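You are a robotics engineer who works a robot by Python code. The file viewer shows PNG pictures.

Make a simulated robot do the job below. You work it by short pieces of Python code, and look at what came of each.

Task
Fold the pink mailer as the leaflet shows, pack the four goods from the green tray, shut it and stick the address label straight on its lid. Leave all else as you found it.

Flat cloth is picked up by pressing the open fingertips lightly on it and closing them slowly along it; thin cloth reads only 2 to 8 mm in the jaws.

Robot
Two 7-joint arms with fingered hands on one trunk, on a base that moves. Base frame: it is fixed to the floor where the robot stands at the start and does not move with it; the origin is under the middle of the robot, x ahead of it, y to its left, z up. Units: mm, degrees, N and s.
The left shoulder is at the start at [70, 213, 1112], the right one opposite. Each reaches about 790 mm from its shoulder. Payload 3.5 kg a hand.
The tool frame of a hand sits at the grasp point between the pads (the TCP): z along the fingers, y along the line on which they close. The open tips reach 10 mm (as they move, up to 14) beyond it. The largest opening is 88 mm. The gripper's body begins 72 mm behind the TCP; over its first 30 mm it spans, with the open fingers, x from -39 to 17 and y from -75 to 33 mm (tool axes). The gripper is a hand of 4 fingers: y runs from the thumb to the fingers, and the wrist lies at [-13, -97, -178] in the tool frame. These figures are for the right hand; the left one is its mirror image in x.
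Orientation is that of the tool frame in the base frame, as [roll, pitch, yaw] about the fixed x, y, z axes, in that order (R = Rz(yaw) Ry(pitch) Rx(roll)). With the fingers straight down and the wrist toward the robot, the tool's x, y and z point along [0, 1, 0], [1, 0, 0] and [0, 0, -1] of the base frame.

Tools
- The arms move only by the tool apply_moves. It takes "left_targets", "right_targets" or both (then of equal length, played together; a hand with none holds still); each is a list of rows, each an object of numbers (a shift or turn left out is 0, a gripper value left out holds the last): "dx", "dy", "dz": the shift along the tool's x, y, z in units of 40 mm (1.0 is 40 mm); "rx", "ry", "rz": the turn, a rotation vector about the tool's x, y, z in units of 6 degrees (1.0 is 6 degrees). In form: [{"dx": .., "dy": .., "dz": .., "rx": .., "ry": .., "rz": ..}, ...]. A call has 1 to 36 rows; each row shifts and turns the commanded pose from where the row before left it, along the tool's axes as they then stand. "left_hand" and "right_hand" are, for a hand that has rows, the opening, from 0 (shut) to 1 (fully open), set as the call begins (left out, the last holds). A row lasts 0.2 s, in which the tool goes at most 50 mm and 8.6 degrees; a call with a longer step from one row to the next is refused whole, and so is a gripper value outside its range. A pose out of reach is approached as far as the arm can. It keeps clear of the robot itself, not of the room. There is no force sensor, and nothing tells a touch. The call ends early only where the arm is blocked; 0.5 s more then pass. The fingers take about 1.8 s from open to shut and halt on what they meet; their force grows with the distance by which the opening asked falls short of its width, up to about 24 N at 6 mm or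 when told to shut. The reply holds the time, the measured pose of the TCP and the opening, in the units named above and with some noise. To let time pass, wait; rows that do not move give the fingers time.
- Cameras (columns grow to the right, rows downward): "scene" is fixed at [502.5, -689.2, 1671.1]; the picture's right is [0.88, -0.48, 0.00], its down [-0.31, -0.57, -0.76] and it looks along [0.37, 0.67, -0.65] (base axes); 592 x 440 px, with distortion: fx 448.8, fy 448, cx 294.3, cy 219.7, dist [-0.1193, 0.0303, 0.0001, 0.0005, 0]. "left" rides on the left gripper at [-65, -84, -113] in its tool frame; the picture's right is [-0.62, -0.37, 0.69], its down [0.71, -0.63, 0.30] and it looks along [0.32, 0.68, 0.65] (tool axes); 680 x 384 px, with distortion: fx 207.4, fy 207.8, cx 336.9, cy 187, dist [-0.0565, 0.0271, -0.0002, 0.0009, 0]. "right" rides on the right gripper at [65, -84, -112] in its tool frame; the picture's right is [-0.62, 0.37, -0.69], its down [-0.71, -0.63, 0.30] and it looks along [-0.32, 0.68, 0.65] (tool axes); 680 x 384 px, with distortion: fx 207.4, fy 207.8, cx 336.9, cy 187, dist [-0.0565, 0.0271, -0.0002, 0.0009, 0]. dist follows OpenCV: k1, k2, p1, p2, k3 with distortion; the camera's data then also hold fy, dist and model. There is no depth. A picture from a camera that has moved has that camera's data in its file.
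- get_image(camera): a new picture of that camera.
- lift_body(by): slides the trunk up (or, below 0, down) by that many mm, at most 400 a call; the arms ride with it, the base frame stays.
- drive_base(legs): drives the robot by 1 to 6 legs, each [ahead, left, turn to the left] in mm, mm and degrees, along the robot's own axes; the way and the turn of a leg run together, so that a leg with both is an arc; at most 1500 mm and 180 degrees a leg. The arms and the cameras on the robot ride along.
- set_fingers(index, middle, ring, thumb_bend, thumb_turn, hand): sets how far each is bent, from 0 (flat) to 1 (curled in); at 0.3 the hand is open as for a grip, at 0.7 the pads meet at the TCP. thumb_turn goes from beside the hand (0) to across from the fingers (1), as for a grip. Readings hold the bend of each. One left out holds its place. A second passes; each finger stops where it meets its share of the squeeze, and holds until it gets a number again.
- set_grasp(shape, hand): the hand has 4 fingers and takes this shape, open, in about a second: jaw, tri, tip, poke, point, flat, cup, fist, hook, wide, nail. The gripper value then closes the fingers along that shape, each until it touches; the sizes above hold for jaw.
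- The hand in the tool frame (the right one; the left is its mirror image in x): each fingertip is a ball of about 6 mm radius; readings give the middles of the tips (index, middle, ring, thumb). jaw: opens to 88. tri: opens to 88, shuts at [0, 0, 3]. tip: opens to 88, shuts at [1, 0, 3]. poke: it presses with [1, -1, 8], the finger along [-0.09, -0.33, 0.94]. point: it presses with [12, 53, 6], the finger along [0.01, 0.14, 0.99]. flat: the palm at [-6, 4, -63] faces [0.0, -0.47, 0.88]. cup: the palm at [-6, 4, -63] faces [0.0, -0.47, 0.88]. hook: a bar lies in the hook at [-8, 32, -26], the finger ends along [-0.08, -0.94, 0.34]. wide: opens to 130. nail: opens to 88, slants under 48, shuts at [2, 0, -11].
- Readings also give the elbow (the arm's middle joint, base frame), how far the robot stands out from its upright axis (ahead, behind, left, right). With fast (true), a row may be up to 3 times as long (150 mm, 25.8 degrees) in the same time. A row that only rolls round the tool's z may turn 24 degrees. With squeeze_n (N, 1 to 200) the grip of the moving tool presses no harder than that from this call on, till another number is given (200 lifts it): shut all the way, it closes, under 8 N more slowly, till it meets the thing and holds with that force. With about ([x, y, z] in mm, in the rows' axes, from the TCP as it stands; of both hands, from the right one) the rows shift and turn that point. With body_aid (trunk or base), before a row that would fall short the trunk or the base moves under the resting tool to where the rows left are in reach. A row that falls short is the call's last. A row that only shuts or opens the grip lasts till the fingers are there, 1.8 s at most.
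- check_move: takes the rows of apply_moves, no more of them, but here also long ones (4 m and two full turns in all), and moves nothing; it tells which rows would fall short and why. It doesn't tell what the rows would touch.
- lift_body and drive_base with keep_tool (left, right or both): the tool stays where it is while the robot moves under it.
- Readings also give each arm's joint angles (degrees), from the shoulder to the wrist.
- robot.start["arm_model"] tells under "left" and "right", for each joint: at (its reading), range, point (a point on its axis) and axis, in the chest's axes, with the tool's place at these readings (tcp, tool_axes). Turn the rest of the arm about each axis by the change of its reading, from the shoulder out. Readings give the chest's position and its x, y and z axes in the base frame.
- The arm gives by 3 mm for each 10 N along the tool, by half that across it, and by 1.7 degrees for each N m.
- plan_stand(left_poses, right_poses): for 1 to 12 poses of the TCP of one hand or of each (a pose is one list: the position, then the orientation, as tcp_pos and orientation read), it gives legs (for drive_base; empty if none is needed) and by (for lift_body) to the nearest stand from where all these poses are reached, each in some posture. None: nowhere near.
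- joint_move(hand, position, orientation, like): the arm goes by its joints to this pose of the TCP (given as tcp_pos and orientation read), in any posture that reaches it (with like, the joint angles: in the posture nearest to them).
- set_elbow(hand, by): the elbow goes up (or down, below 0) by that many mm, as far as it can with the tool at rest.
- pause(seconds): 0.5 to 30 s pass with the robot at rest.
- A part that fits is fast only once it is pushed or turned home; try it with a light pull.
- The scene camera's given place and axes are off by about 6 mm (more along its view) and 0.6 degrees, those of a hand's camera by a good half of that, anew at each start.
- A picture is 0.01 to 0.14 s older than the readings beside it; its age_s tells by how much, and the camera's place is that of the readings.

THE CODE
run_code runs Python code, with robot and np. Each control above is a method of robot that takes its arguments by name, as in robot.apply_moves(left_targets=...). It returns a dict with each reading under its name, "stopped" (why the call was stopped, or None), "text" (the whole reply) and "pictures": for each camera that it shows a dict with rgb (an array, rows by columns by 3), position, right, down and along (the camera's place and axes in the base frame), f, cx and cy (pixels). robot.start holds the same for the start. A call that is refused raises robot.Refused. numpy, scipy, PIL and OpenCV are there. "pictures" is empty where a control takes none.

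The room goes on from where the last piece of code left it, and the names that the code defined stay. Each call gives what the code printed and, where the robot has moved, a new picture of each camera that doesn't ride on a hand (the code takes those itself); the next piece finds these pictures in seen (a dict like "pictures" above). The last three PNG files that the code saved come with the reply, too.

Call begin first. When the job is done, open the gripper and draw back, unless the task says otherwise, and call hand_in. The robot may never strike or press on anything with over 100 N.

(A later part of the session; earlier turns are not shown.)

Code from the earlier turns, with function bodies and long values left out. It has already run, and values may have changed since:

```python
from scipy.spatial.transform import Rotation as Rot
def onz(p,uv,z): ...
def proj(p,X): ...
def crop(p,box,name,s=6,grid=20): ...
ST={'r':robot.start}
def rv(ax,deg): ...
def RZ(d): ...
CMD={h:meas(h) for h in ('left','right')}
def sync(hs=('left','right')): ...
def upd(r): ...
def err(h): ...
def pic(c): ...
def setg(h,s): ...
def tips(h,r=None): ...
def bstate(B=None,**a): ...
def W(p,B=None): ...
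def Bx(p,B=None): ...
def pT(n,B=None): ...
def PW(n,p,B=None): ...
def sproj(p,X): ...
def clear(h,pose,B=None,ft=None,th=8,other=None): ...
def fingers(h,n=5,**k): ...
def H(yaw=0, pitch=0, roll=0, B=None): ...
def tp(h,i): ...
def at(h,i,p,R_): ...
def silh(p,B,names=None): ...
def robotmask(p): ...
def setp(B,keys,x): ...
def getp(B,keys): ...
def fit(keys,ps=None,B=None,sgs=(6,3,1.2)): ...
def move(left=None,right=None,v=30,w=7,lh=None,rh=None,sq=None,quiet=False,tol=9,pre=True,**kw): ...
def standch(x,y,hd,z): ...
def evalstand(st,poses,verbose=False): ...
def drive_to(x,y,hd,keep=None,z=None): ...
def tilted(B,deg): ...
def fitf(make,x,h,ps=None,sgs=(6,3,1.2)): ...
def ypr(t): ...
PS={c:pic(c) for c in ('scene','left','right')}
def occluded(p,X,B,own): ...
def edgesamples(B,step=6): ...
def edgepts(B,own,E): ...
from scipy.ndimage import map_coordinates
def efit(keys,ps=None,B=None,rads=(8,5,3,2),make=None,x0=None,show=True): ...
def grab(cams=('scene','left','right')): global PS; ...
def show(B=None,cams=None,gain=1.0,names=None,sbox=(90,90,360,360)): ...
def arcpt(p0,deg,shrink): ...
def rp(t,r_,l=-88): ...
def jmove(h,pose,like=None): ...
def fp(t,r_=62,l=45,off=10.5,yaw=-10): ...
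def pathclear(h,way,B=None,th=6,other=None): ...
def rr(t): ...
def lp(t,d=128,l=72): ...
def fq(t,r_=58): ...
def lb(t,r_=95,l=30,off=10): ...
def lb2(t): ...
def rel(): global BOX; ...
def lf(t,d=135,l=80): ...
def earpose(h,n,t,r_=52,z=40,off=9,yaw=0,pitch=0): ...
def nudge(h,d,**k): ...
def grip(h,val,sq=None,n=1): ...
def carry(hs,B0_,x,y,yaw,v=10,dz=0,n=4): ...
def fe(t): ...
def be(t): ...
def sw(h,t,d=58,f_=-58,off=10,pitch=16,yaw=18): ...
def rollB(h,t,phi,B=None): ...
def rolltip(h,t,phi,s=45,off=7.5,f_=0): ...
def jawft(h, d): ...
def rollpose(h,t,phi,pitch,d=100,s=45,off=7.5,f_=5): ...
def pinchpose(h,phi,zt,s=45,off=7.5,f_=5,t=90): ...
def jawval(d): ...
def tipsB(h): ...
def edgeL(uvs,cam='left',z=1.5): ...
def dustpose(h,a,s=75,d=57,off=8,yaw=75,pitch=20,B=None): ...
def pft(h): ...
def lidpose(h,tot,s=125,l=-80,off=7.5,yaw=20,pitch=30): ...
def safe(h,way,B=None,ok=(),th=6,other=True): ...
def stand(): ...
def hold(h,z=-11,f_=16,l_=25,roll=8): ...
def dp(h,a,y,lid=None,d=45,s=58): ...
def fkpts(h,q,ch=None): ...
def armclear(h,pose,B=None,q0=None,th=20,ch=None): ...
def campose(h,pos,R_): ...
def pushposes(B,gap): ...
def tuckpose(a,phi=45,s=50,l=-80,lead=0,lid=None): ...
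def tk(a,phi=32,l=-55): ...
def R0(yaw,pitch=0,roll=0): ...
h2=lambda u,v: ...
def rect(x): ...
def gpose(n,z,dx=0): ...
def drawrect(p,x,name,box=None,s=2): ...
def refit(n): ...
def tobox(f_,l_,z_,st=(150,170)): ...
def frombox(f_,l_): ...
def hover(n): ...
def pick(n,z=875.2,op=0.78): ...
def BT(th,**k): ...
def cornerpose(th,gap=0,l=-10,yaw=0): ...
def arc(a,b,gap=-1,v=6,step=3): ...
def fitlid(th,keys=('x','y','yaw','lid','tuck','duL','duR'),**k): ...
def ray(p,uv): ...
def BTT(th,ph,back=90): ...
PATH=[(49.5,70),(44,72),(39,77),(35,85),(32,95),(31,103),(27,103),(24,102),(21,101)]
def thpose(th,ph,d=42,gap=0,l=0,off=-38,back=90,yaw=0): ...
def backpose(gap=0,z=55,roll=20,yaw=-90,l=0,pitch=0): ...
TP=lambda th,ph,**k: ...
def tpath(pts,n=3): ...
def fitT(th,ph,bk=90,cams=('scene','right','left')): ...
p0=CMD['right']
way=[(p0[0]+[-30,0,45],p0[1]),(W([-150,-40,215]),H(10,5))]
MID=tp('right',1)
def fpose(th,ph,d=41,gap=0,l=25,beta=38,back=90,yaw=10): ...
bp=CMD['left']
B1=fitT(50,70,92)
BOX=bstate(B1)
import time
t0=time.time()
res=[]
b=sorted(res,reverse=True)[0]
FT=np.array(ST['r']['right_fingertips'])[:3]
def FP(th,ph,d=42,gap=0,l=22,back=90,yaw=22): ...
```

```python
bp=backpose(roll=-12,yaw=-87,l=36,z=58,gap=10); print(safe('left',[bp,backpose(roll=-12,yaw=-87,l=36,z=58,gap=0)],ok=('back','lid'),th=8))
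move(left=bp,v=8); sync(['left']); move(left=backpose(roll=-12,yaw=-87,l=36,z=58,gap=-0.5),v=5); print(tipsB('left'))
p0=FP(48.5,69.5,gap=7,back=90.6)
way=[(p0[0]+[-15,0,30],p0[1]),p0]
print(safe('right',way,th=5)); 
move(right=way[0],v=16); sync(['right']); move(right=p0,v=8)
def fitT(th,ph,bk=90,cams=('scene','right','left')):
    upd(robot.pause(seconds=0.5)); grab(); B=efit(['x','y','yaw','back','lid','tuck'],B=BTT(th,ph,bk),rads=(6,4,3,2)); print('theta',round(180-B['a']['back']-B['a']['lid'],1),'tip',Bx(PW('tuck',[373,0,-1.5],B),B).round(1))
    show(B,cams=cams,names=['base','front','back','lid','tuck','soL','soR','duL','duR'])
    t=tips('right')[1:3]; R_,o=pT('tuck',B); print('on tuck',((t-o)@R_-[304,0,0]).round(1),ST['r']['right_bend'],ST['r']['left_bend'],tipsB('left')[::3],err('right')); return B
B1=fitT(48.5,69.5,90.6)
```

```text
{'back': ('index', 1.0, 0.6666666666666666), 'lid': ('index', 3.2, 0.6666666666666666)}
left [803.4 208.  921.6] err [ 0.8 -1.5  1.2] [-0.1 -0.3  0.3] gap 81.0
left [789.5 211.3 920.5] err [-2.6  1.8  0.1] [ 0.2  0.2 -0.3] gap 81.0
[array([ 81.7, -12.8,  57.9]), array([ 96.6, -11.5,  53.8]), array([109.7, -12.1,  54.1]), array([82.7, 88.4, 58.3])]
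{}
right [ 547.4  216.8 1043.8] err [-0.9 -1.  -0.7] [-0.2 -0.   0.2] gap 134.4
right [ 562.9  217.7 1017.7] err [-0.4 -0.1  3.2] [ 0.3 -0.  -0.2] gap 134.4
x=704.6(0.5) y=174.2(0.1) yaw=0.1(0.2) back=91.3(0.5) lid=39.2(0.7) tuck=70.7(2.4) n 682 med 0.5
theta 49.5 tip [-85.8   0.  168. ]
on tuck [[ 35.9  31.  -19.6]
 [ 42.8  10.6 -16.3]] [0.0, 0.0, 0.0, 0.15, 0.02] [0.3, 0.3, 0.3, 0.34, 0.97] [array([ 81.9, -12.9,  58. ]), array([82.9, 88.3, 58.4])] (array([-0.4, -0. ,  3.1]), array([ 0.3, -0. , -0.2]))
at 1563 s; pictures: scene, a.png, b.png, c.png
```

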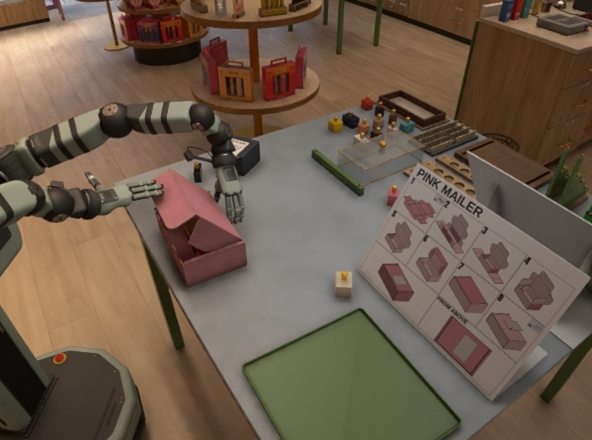

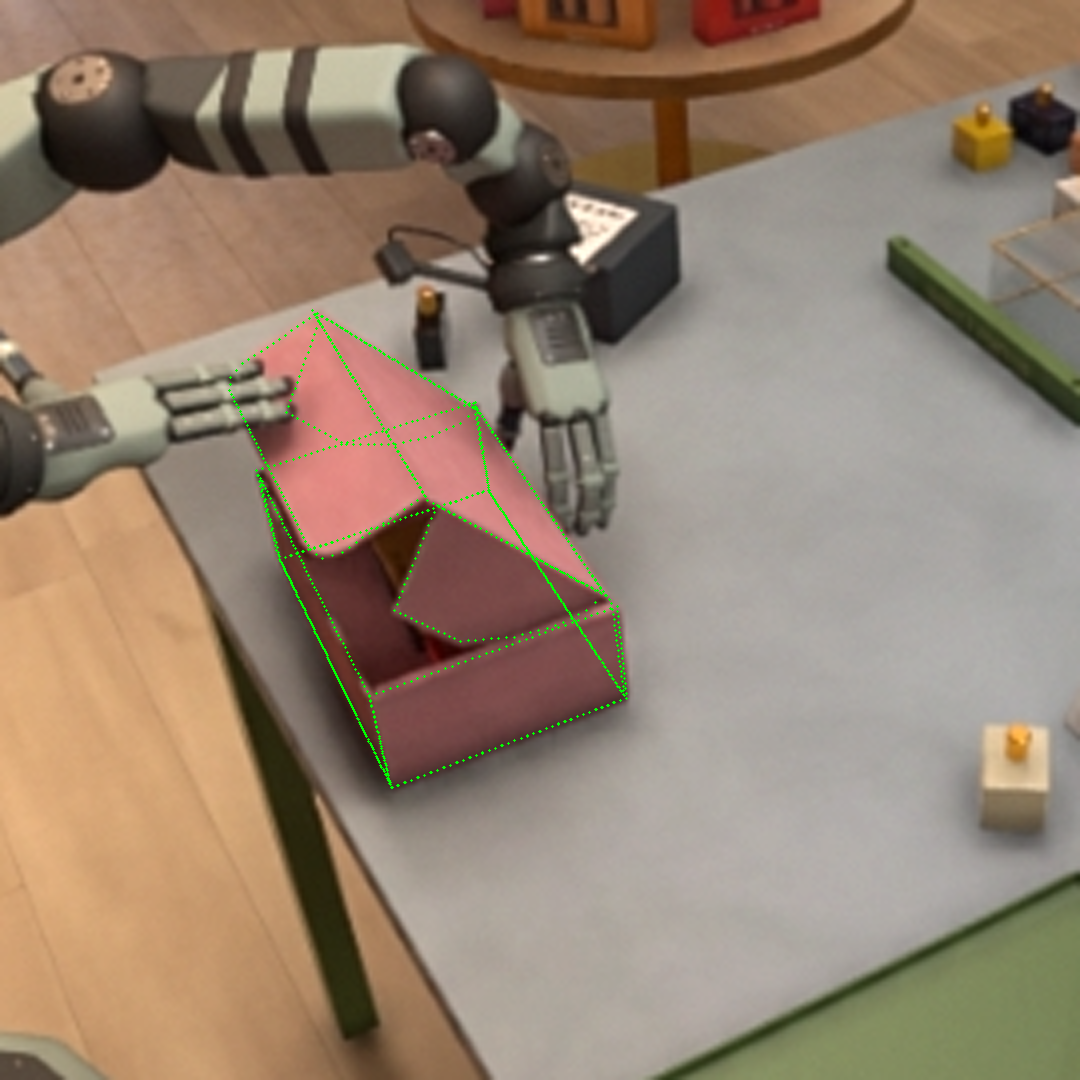

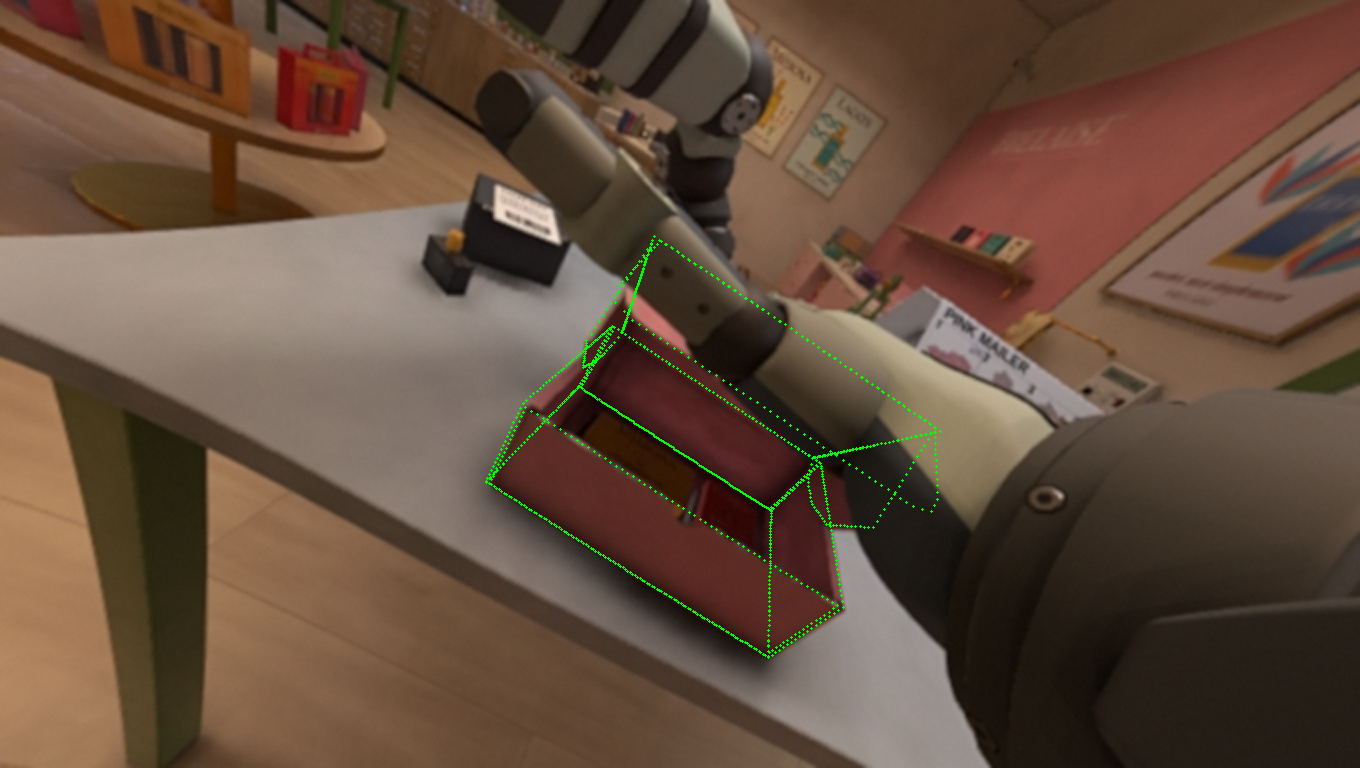

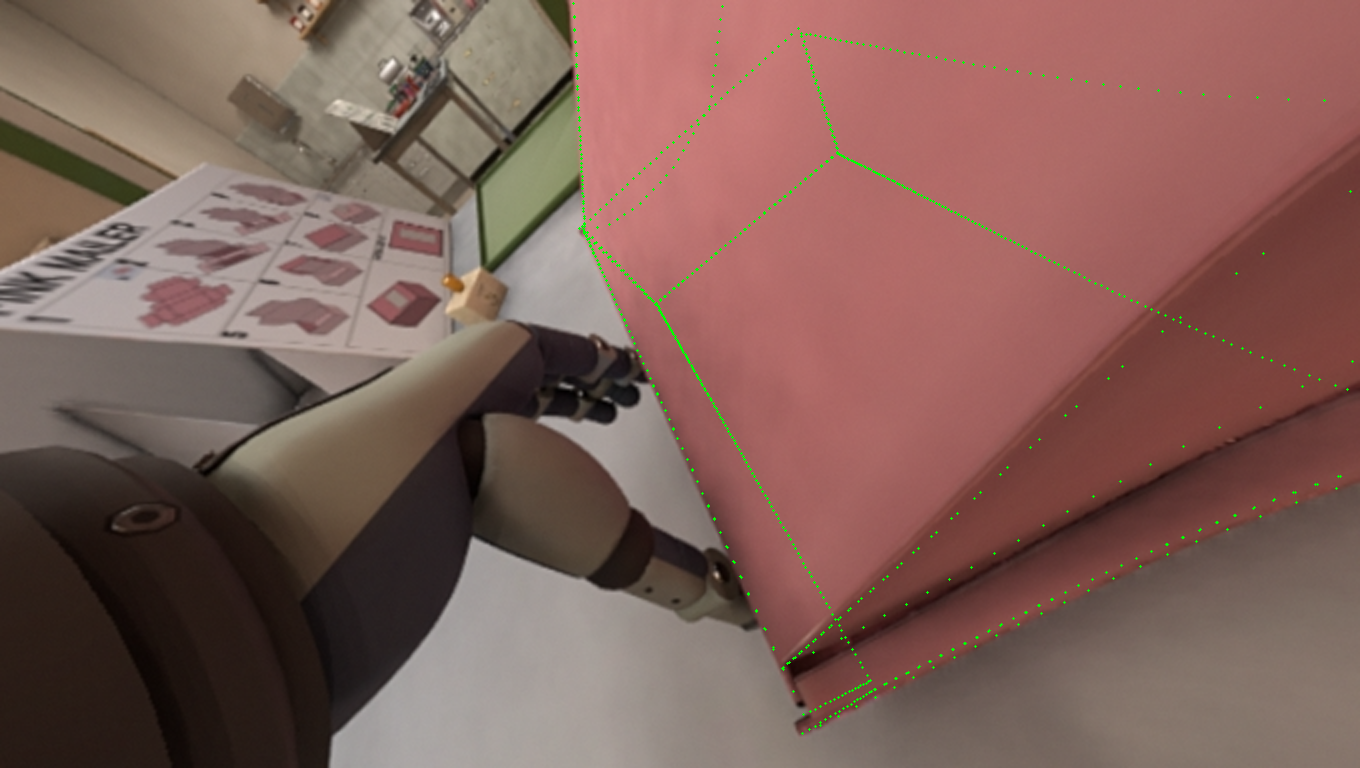

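```python
TP=FP
move(right=[TP(48.5,69.5,back=90.6)]+tpath([(48.5,69.5,90.6),(44,72,90.6),(39.5,77,90),(37,86,89.5)]),v=4,w=2.5)
B1=fitT(37,83)
```

```text
right [572.8 214.1 944.2] err [0.3 0.5 2.4] [-0.1 -0.1 -0. ] gap 134.4
x=704.7(0.6) y=174.3(0.1) yaw=0.1(0.1) back=91.2(0.5) lid=49.9(0.8) tuck=82.9(3.4) n 598 med 0.48
theta 38.9 tip [-90.5  -0.  125.2]
on tuck [[38.2 31.5 -6.9]
 [42.5 12.4 -4.1]] [0.0, 0.0, 0.0, 0.14, 0.02] [0.3, 0.3, 0.3, 0.34, 0.97] [array([ 81.6, -12.9,  58.2]), array([82.6, 88.3, 58.6])] (array([0.2, 0.8, 2.5]), array([ 0.1, -0.2,  0.1]))
at 1573 s; pictures: scene, a.png, b.png, c.png
```

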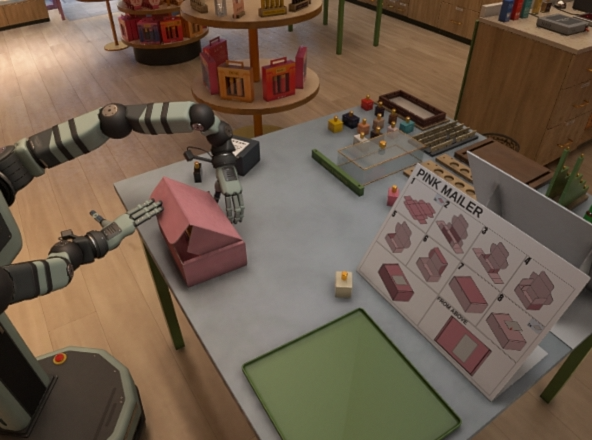

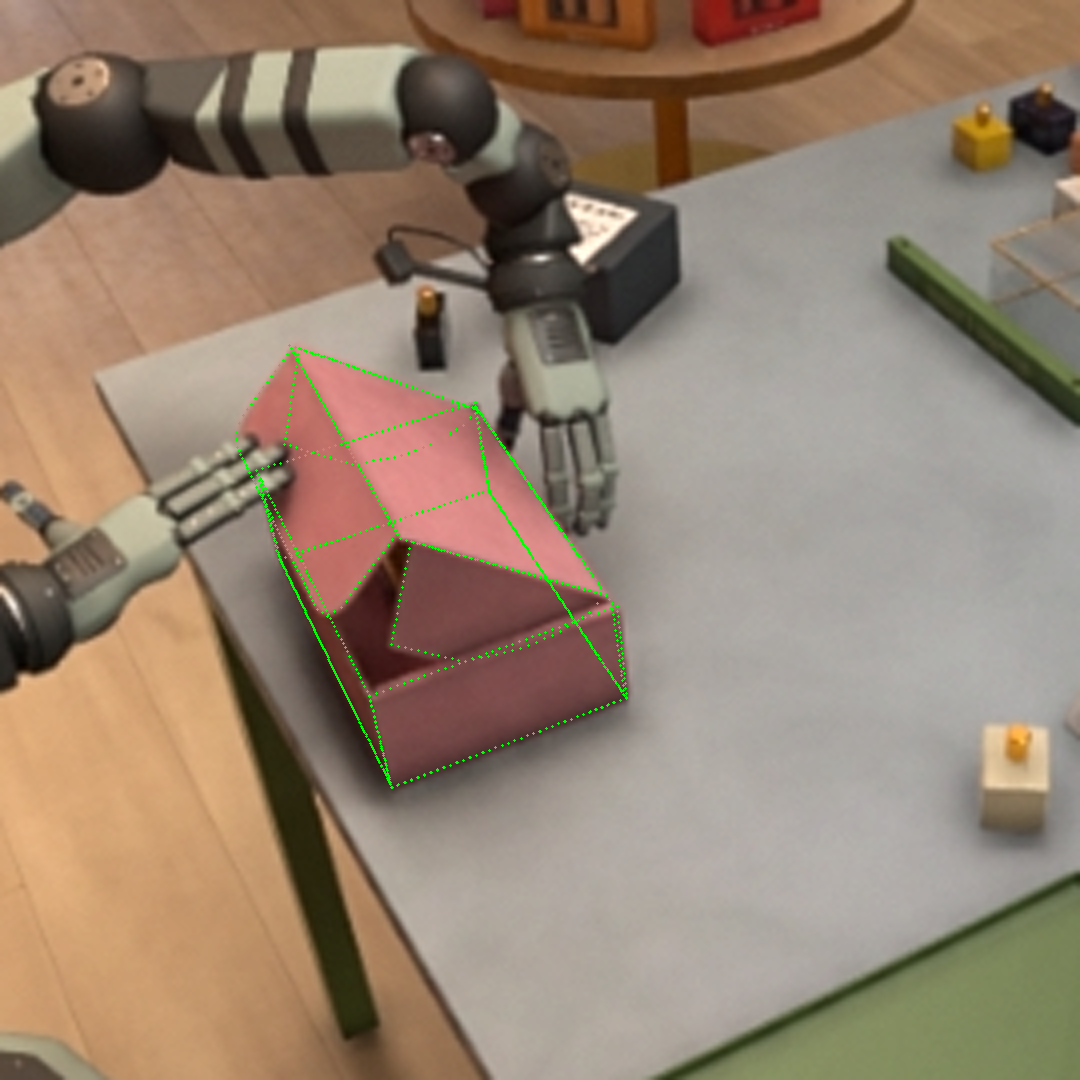

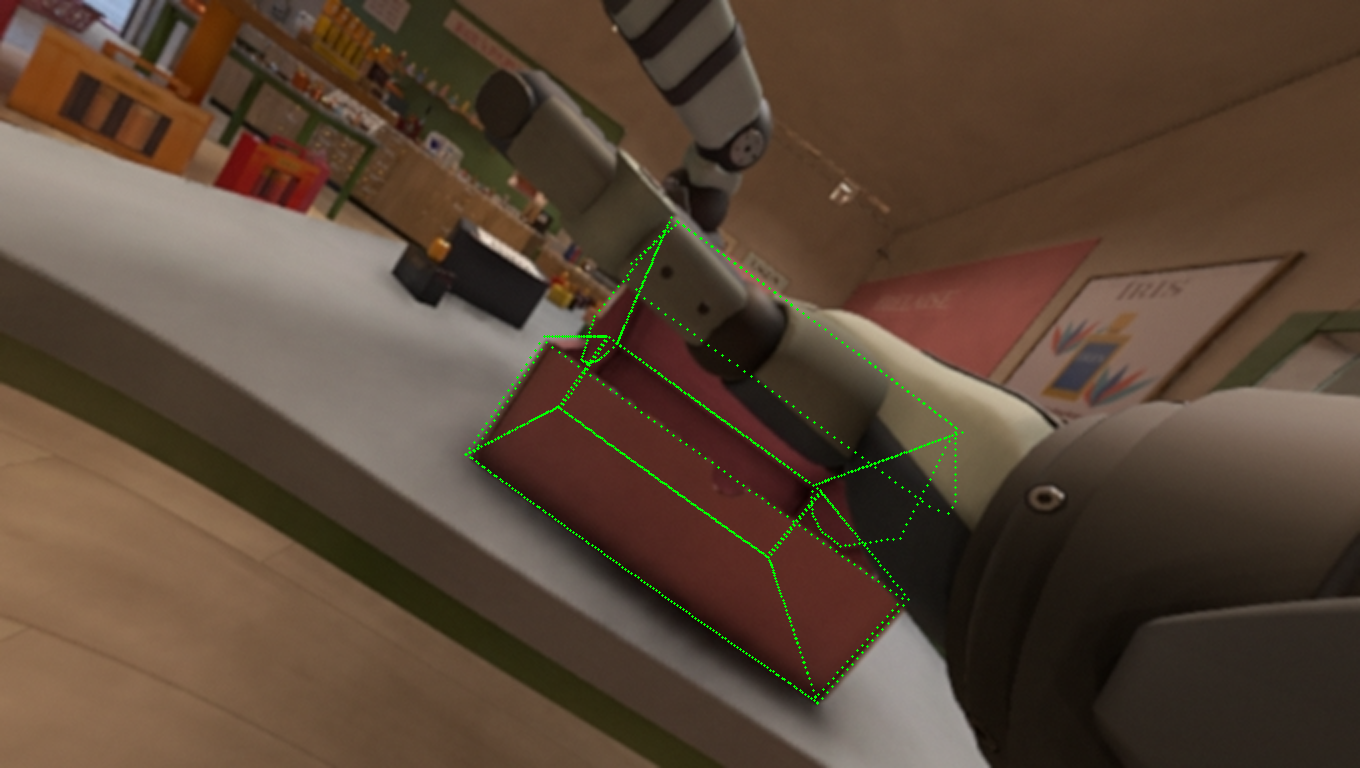

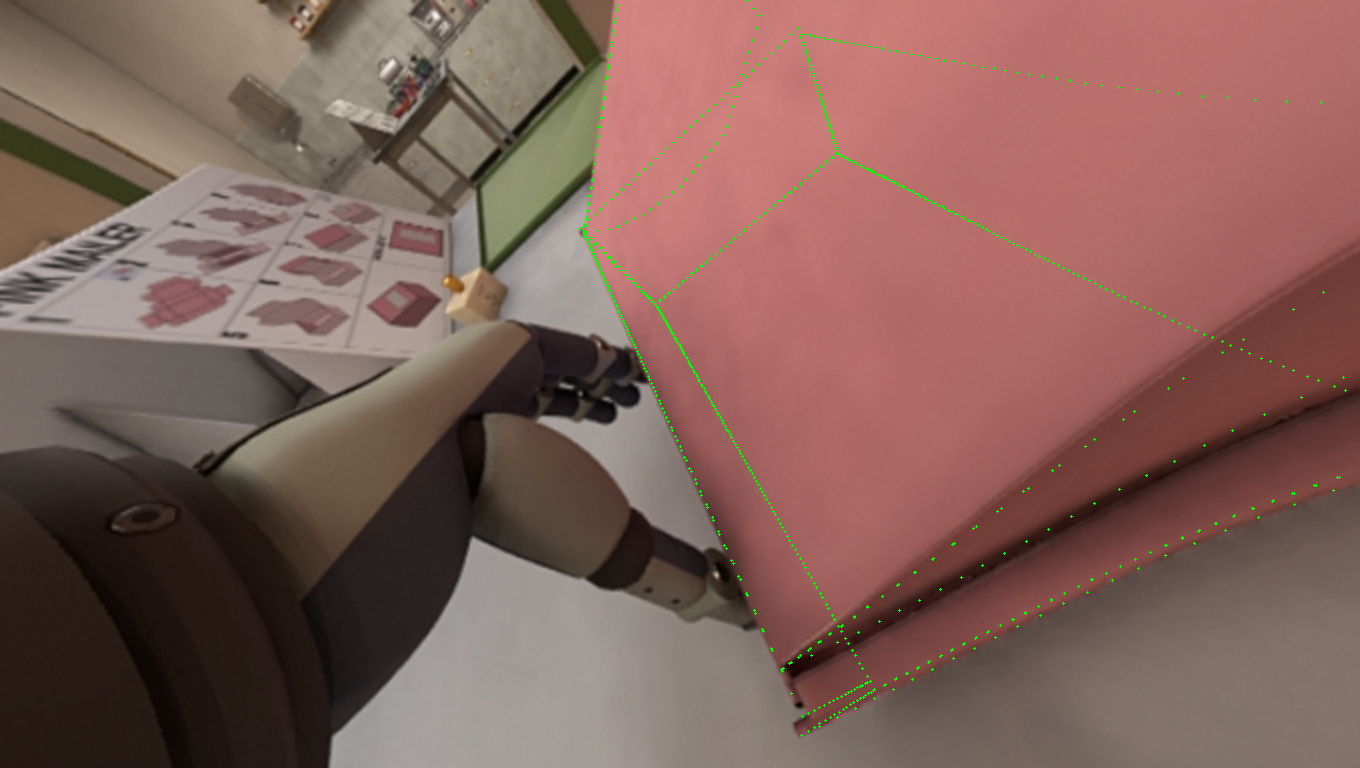

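```python
way=tpath([(37,86,89.5),(33.5,96,89.5),(31,104,89.5)],n=4)
print(pathclear('right',way+tpath([(31,104,89.5),(20,102,89.5)]),BTT(20,102),th=25))
move(right=way,v=3,w=2)
B1=fitT(32,101); crop(PS['scene'],(140,170,260,300),'c.png',8)
```

```text
{'lid': ('middle', 2.3, 0.35714285714285715), 'tuck': ('ring', -2.6, 0.5), 'front': ('ring', 5.7, 0.9285714285714286)}
right [596.7 210.5 904.2] err [-0.4  1.3  1.9] [ 0.4 -0.4 -0.3] gap 134.4
x=706.3(0.6) y=174.5(0.1) yaw=0.1(0.2) back=91.7(0.5) lid=55.7(0.7) tuck=99.4(1.7) n 522 med 0.49
theta 32.6 tip [-78.6   0.   95.9]
on tuck [[39.7 31.4 -6.8]
 [43.6 11.5 -5.6]] [0.0, 0.0, 0.0, 0.14, 0.03] [0.32, 0.3, 0.3, 0.38, 0.97] [array([ 81.8, -11.8,  57.7]), array([82.2, 84.5, 58.2])] (array([-0.6,  1.4,  1.7]), array([ 0.5, -0.3, -0.1]))
at 1583 s; pictures: scene, a.png, b.png, c.png
```

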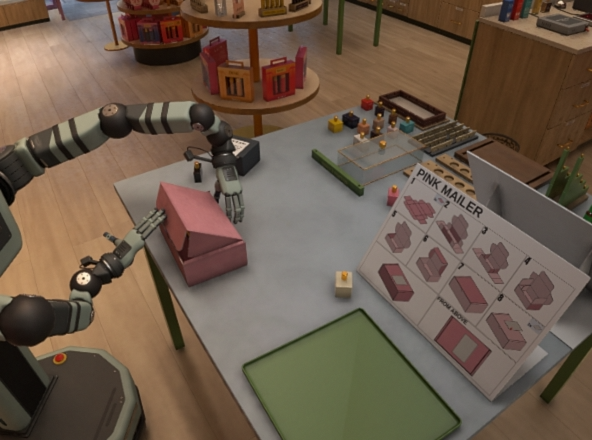

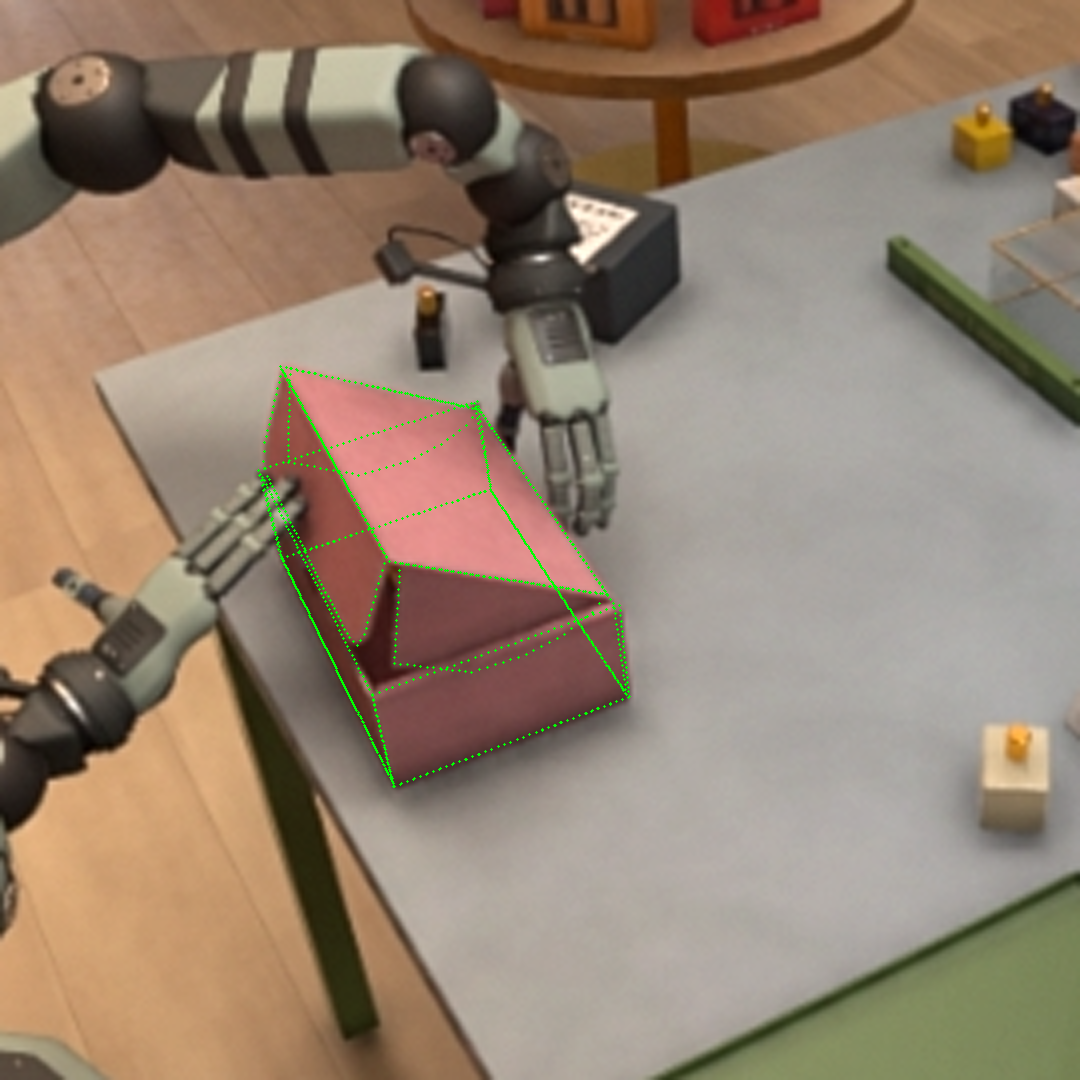

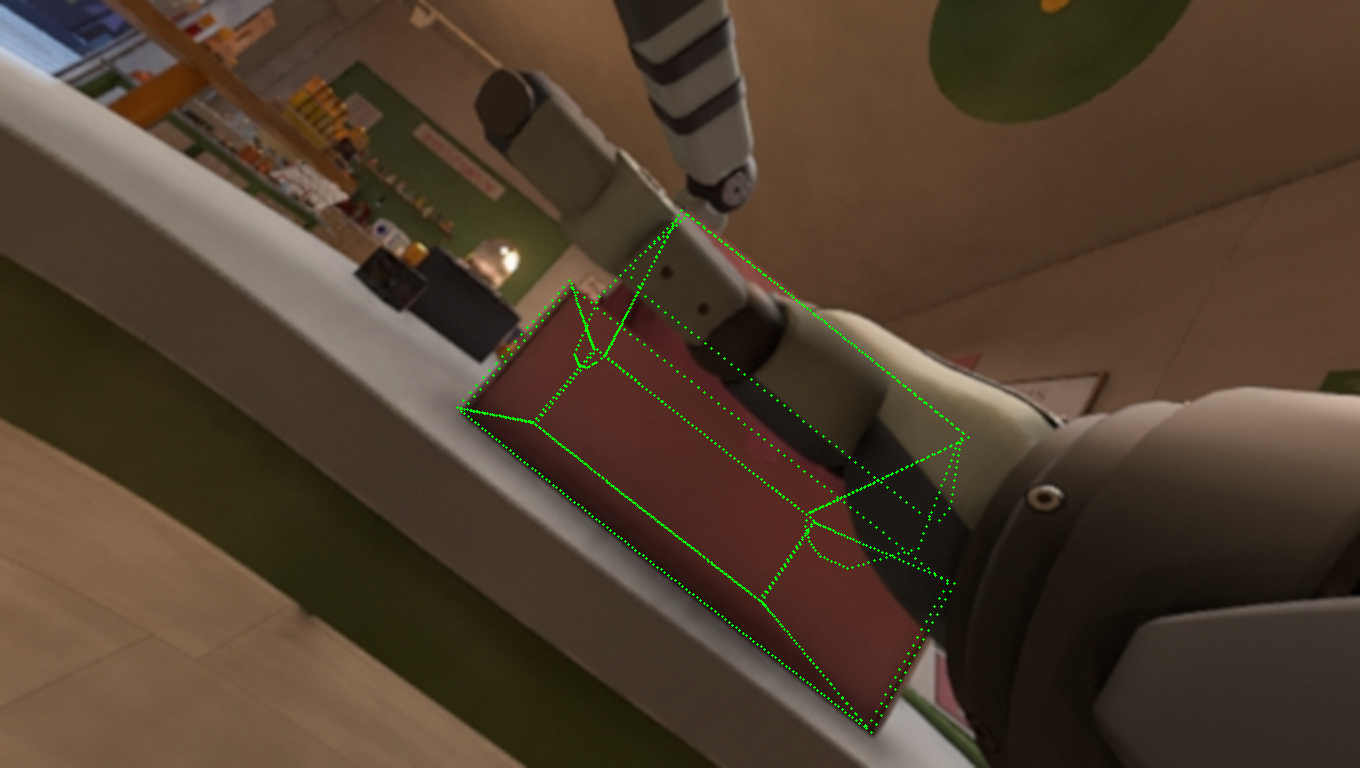

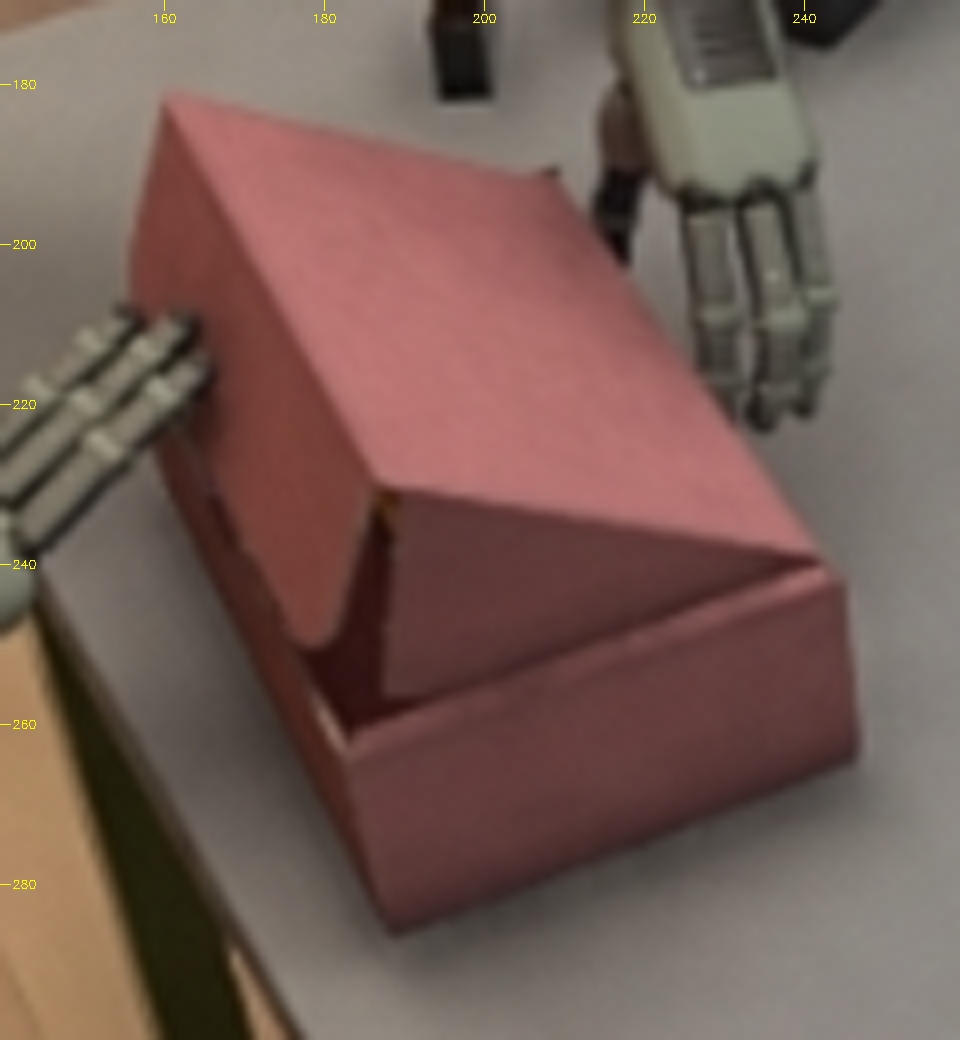

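```python
move(right=tpath([(31,104,89.5),(29.5,110.5,89.5)],n=4),v=2,w=2)
B1=fitT(31,105,91.5); crop(PS['scene'],(150,210,220,300),'c.png',12)
B3=efit(['x','yaw','front','back','lid','tuck'],B=B1,rads=(3,2)); print(Bx(PW('tuck',[373,0,-1.5],B3),B3),Bx(PW('front',[-153,0,1.5],B3),B3))
```

```text
right [606.8 208.6 894.6] err [-1.7  0.7  1.9] [ 0.4 -0.2 -0.2] gap 134.4
x=706.6(0.8) y=174.4(0.2) yaw=0.1(0.2) back=91.9(0.6) lid=56.6(0.8) tuck=100.5(1.4) n 509 med 0.47
theta 31.5 tip [-78.   -0.   92.4]
on tuck [[40.1 30.6 -3.8]
 [44.6 11.2 -2.1]] [0.0, 0.0, 0.0, 0.14, 0.03] [0.37, 0.3, 0.3, 0.38, 0.98] [array([82. , -4. , 56.3]), array([81.7, 83.5, 58.3])] (array([-1.7,  0.7,  1.7]), array([ 0.3, -0.1, -0.2]))
x=706.3(0.8) yaw=0.2(0.1) front=92.5(1.1) back=91.6(0.6) lid=56.9(0.8) tuck=100.4(1.4) n 496 med 0.28
[-77.7  -0.   92.4] [-72.2   0.   75.9]
at 1590 s; pictures: scene, a.png, b.png, c.png
```

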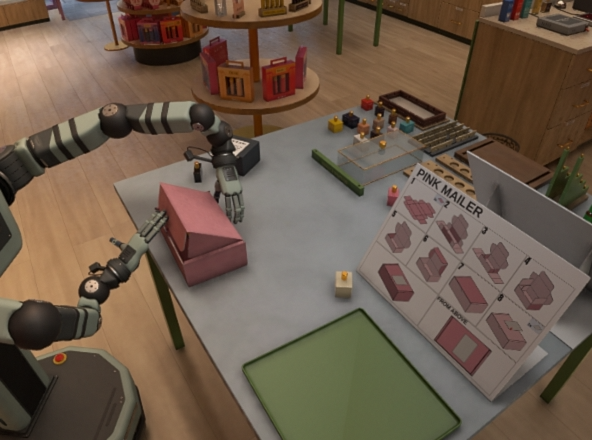

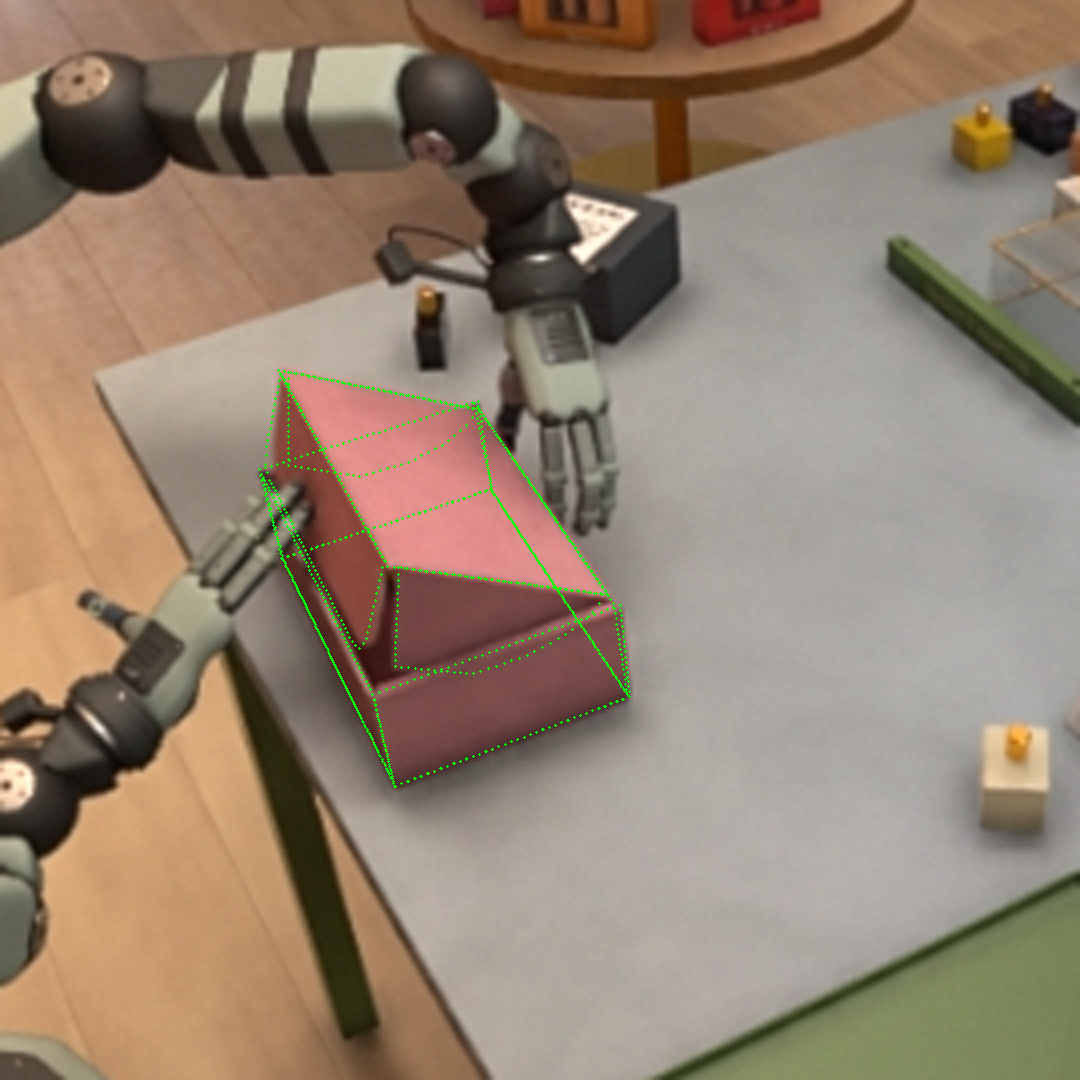

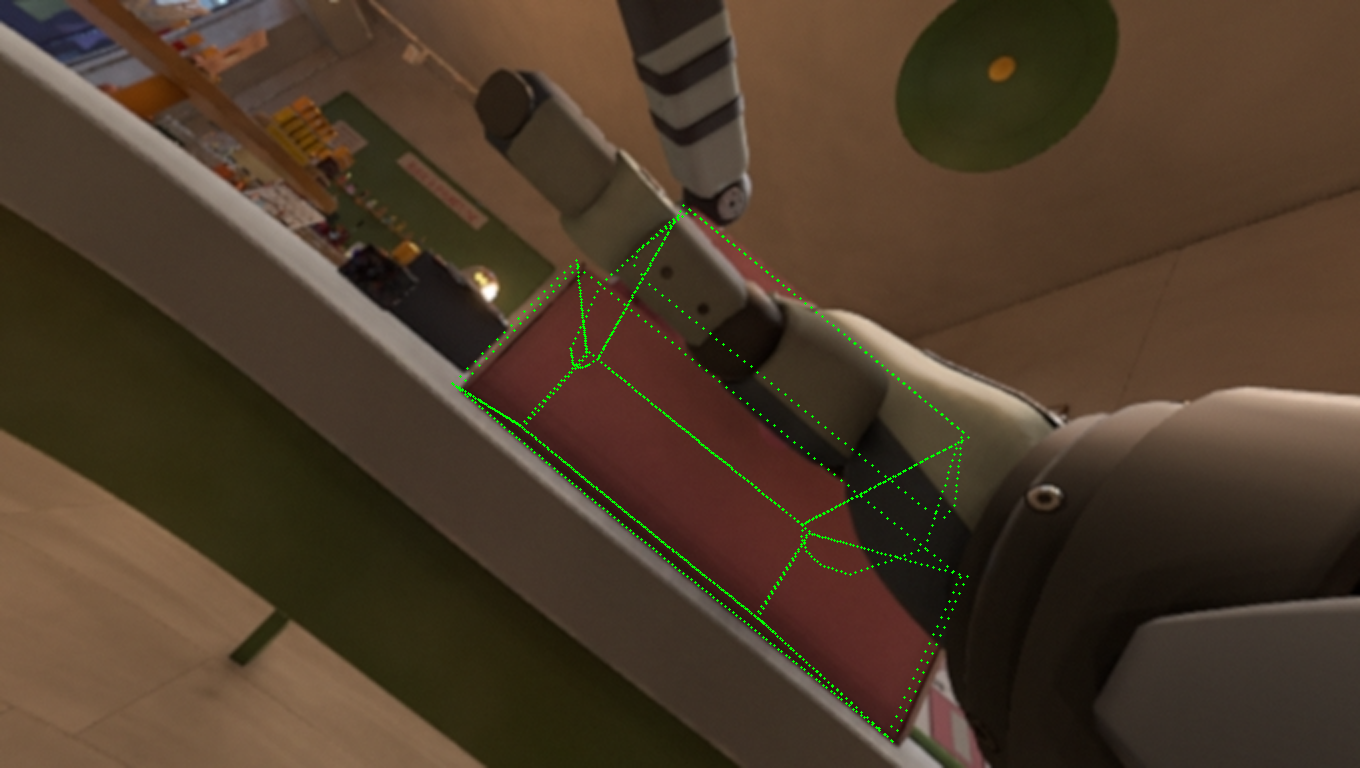

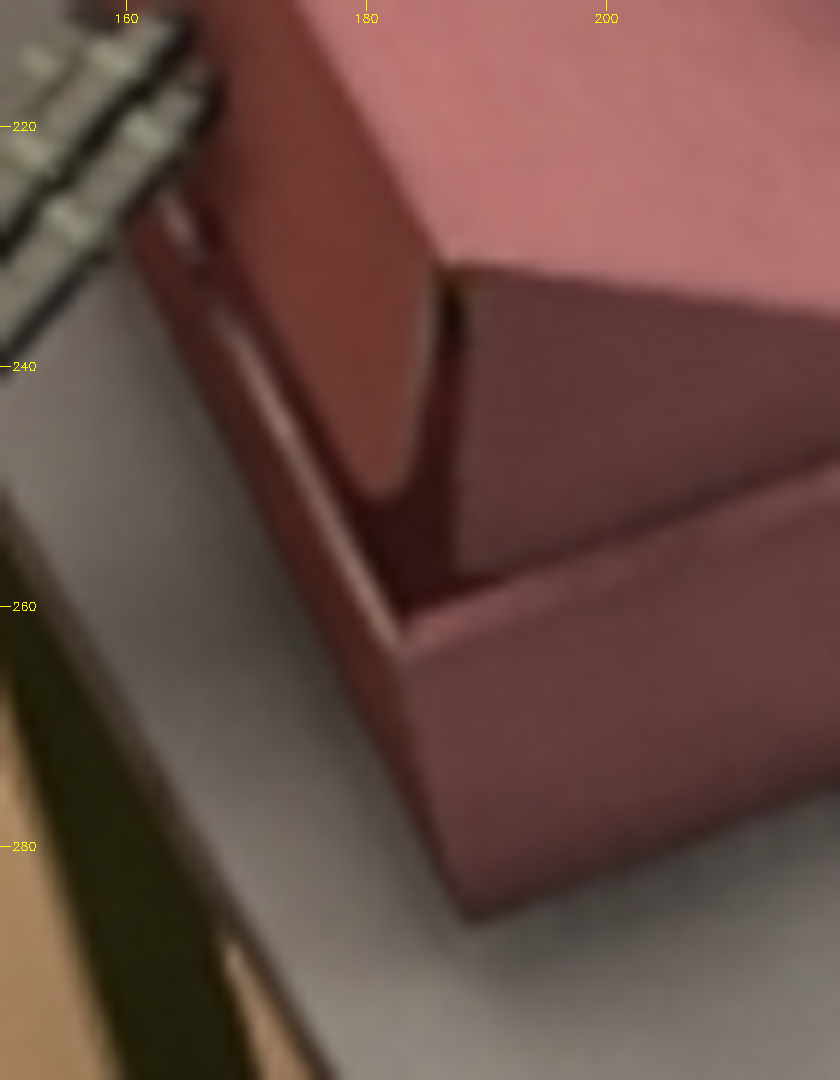

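```python
def profile(B,n=3):
    ps=[pic('scene') for _ in range(n)]; p=ps[0]; im=np.mean([q['rgb'].astype('f') for q in ps],0)
    fs=np.arange(-90,-50,1.); ls=np.linspace(-80,-30,30); out=[]
    for f_ in fs:
        uv,_=sproj(p,np.array([W([f_,l_,76],B) for l_ in ls])); out.append([map_coordinates(im[...,c],[uv[:,1],uv[:,0]],order=3).mean() for c in range(3)])
    out=np.array(out); print(' '.join(f'{f_:.0f}:{o[0]:.0f}/{o[1]:.0f}' for f_,o in zip(fs,out)))
    return p
p=profile(B1)
for ph in (100,103,106,109):
    Bq=bstate(B1,tuck=ph); X=PW('tuck',[373,-55,-1.5],Bq); print(ph,Bx(X,B1).round(1),Bx(onz(p,proj(p,X),861.5+76),B1).round(1))
```

```text
-90:63/45 -89:58/37 -88:58/32 -87:60/32 -86:64/33 -85:66/33 -84:66/33 -83:67/34 -82:72/39 -81:83/51 -80:101/69 -79:117/86 -78:122/92 -77:113/83 -76:93/63 -75:73/43 -74:59/29 -73:54/22 -72:56/23 -71:64/28 -70:75/36 -69:86/45 -68:95/51 -67:99/54 -66:101/54 -65:102/54 -64:101/53 -63:101/53 -62:100/53 -61:99/52 -60:97/52 -59:96/51 -58:94/50 -57:93/49 -56:91/48 -55:89/47 -54:86/45 -53:85/45 -52:84/45 -51:84/45
100 [-78.5 -55.   92.7] [-75.7 -35.9  76. ]
103 [-75.2 -55.   91.3] [-72.4 -37.5  76. ]
106 [-71.7 -55.   90.2] [-69.1 -38.8  76. ]
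109 [-68.3 -55.   89.3] [-65.8 -39.9  76. ]
at 1593 s; pictures: none, as the robot has not moved
```

```python
_FP=FP
def FP2(th,ph,**k):
    # hold the hand's orientation from here on
    p,R_=_FP(th,ph,**k); R2=RFIX; return (p+R_@FT[2]-R2@FT[2],R2)
RFIX=CMD['right'][1]; TP=FP2
move(right=tpath([(29.5,110.5,89.5),(22,110.5,89.5)],n=4),v=2.5,w=2)
B1=fitT(24,105,91.5); crop(PS['scene'],(150,210,220,300),'c.png',12)
```

```text
right [603.8 208.3 874.9] err [-1.7  0.4  1.1] [ 0.1 -0.4 -0.2] gap 134.4
x=706.2(0.8) y=174.3(0.2) yaw=0.2(0.2) back=91.6(0.6) lid=64.5(0.8) tuck=103.5(1.2) n 552 med 0.49
theta 23.9 tip [-74.5   0.   71.4]
on tuck [[40.1 31.1 -6.4]
 [44.4 11.3 -4.5]] [0.0, 0.0, 0.0, 0.14, 0.03] [0.37, 0.3, 0.3, 0.38, 0.97] [array([81.2, -4.6, 57.2]), array([81.7, 83.7, 58.1])] (array([-1.9,  0.5,  1.1]), array([ 0.2, -0.4, -0.3]))
at 1600 s; pictures: scene, a.png, b.png, c.png
```

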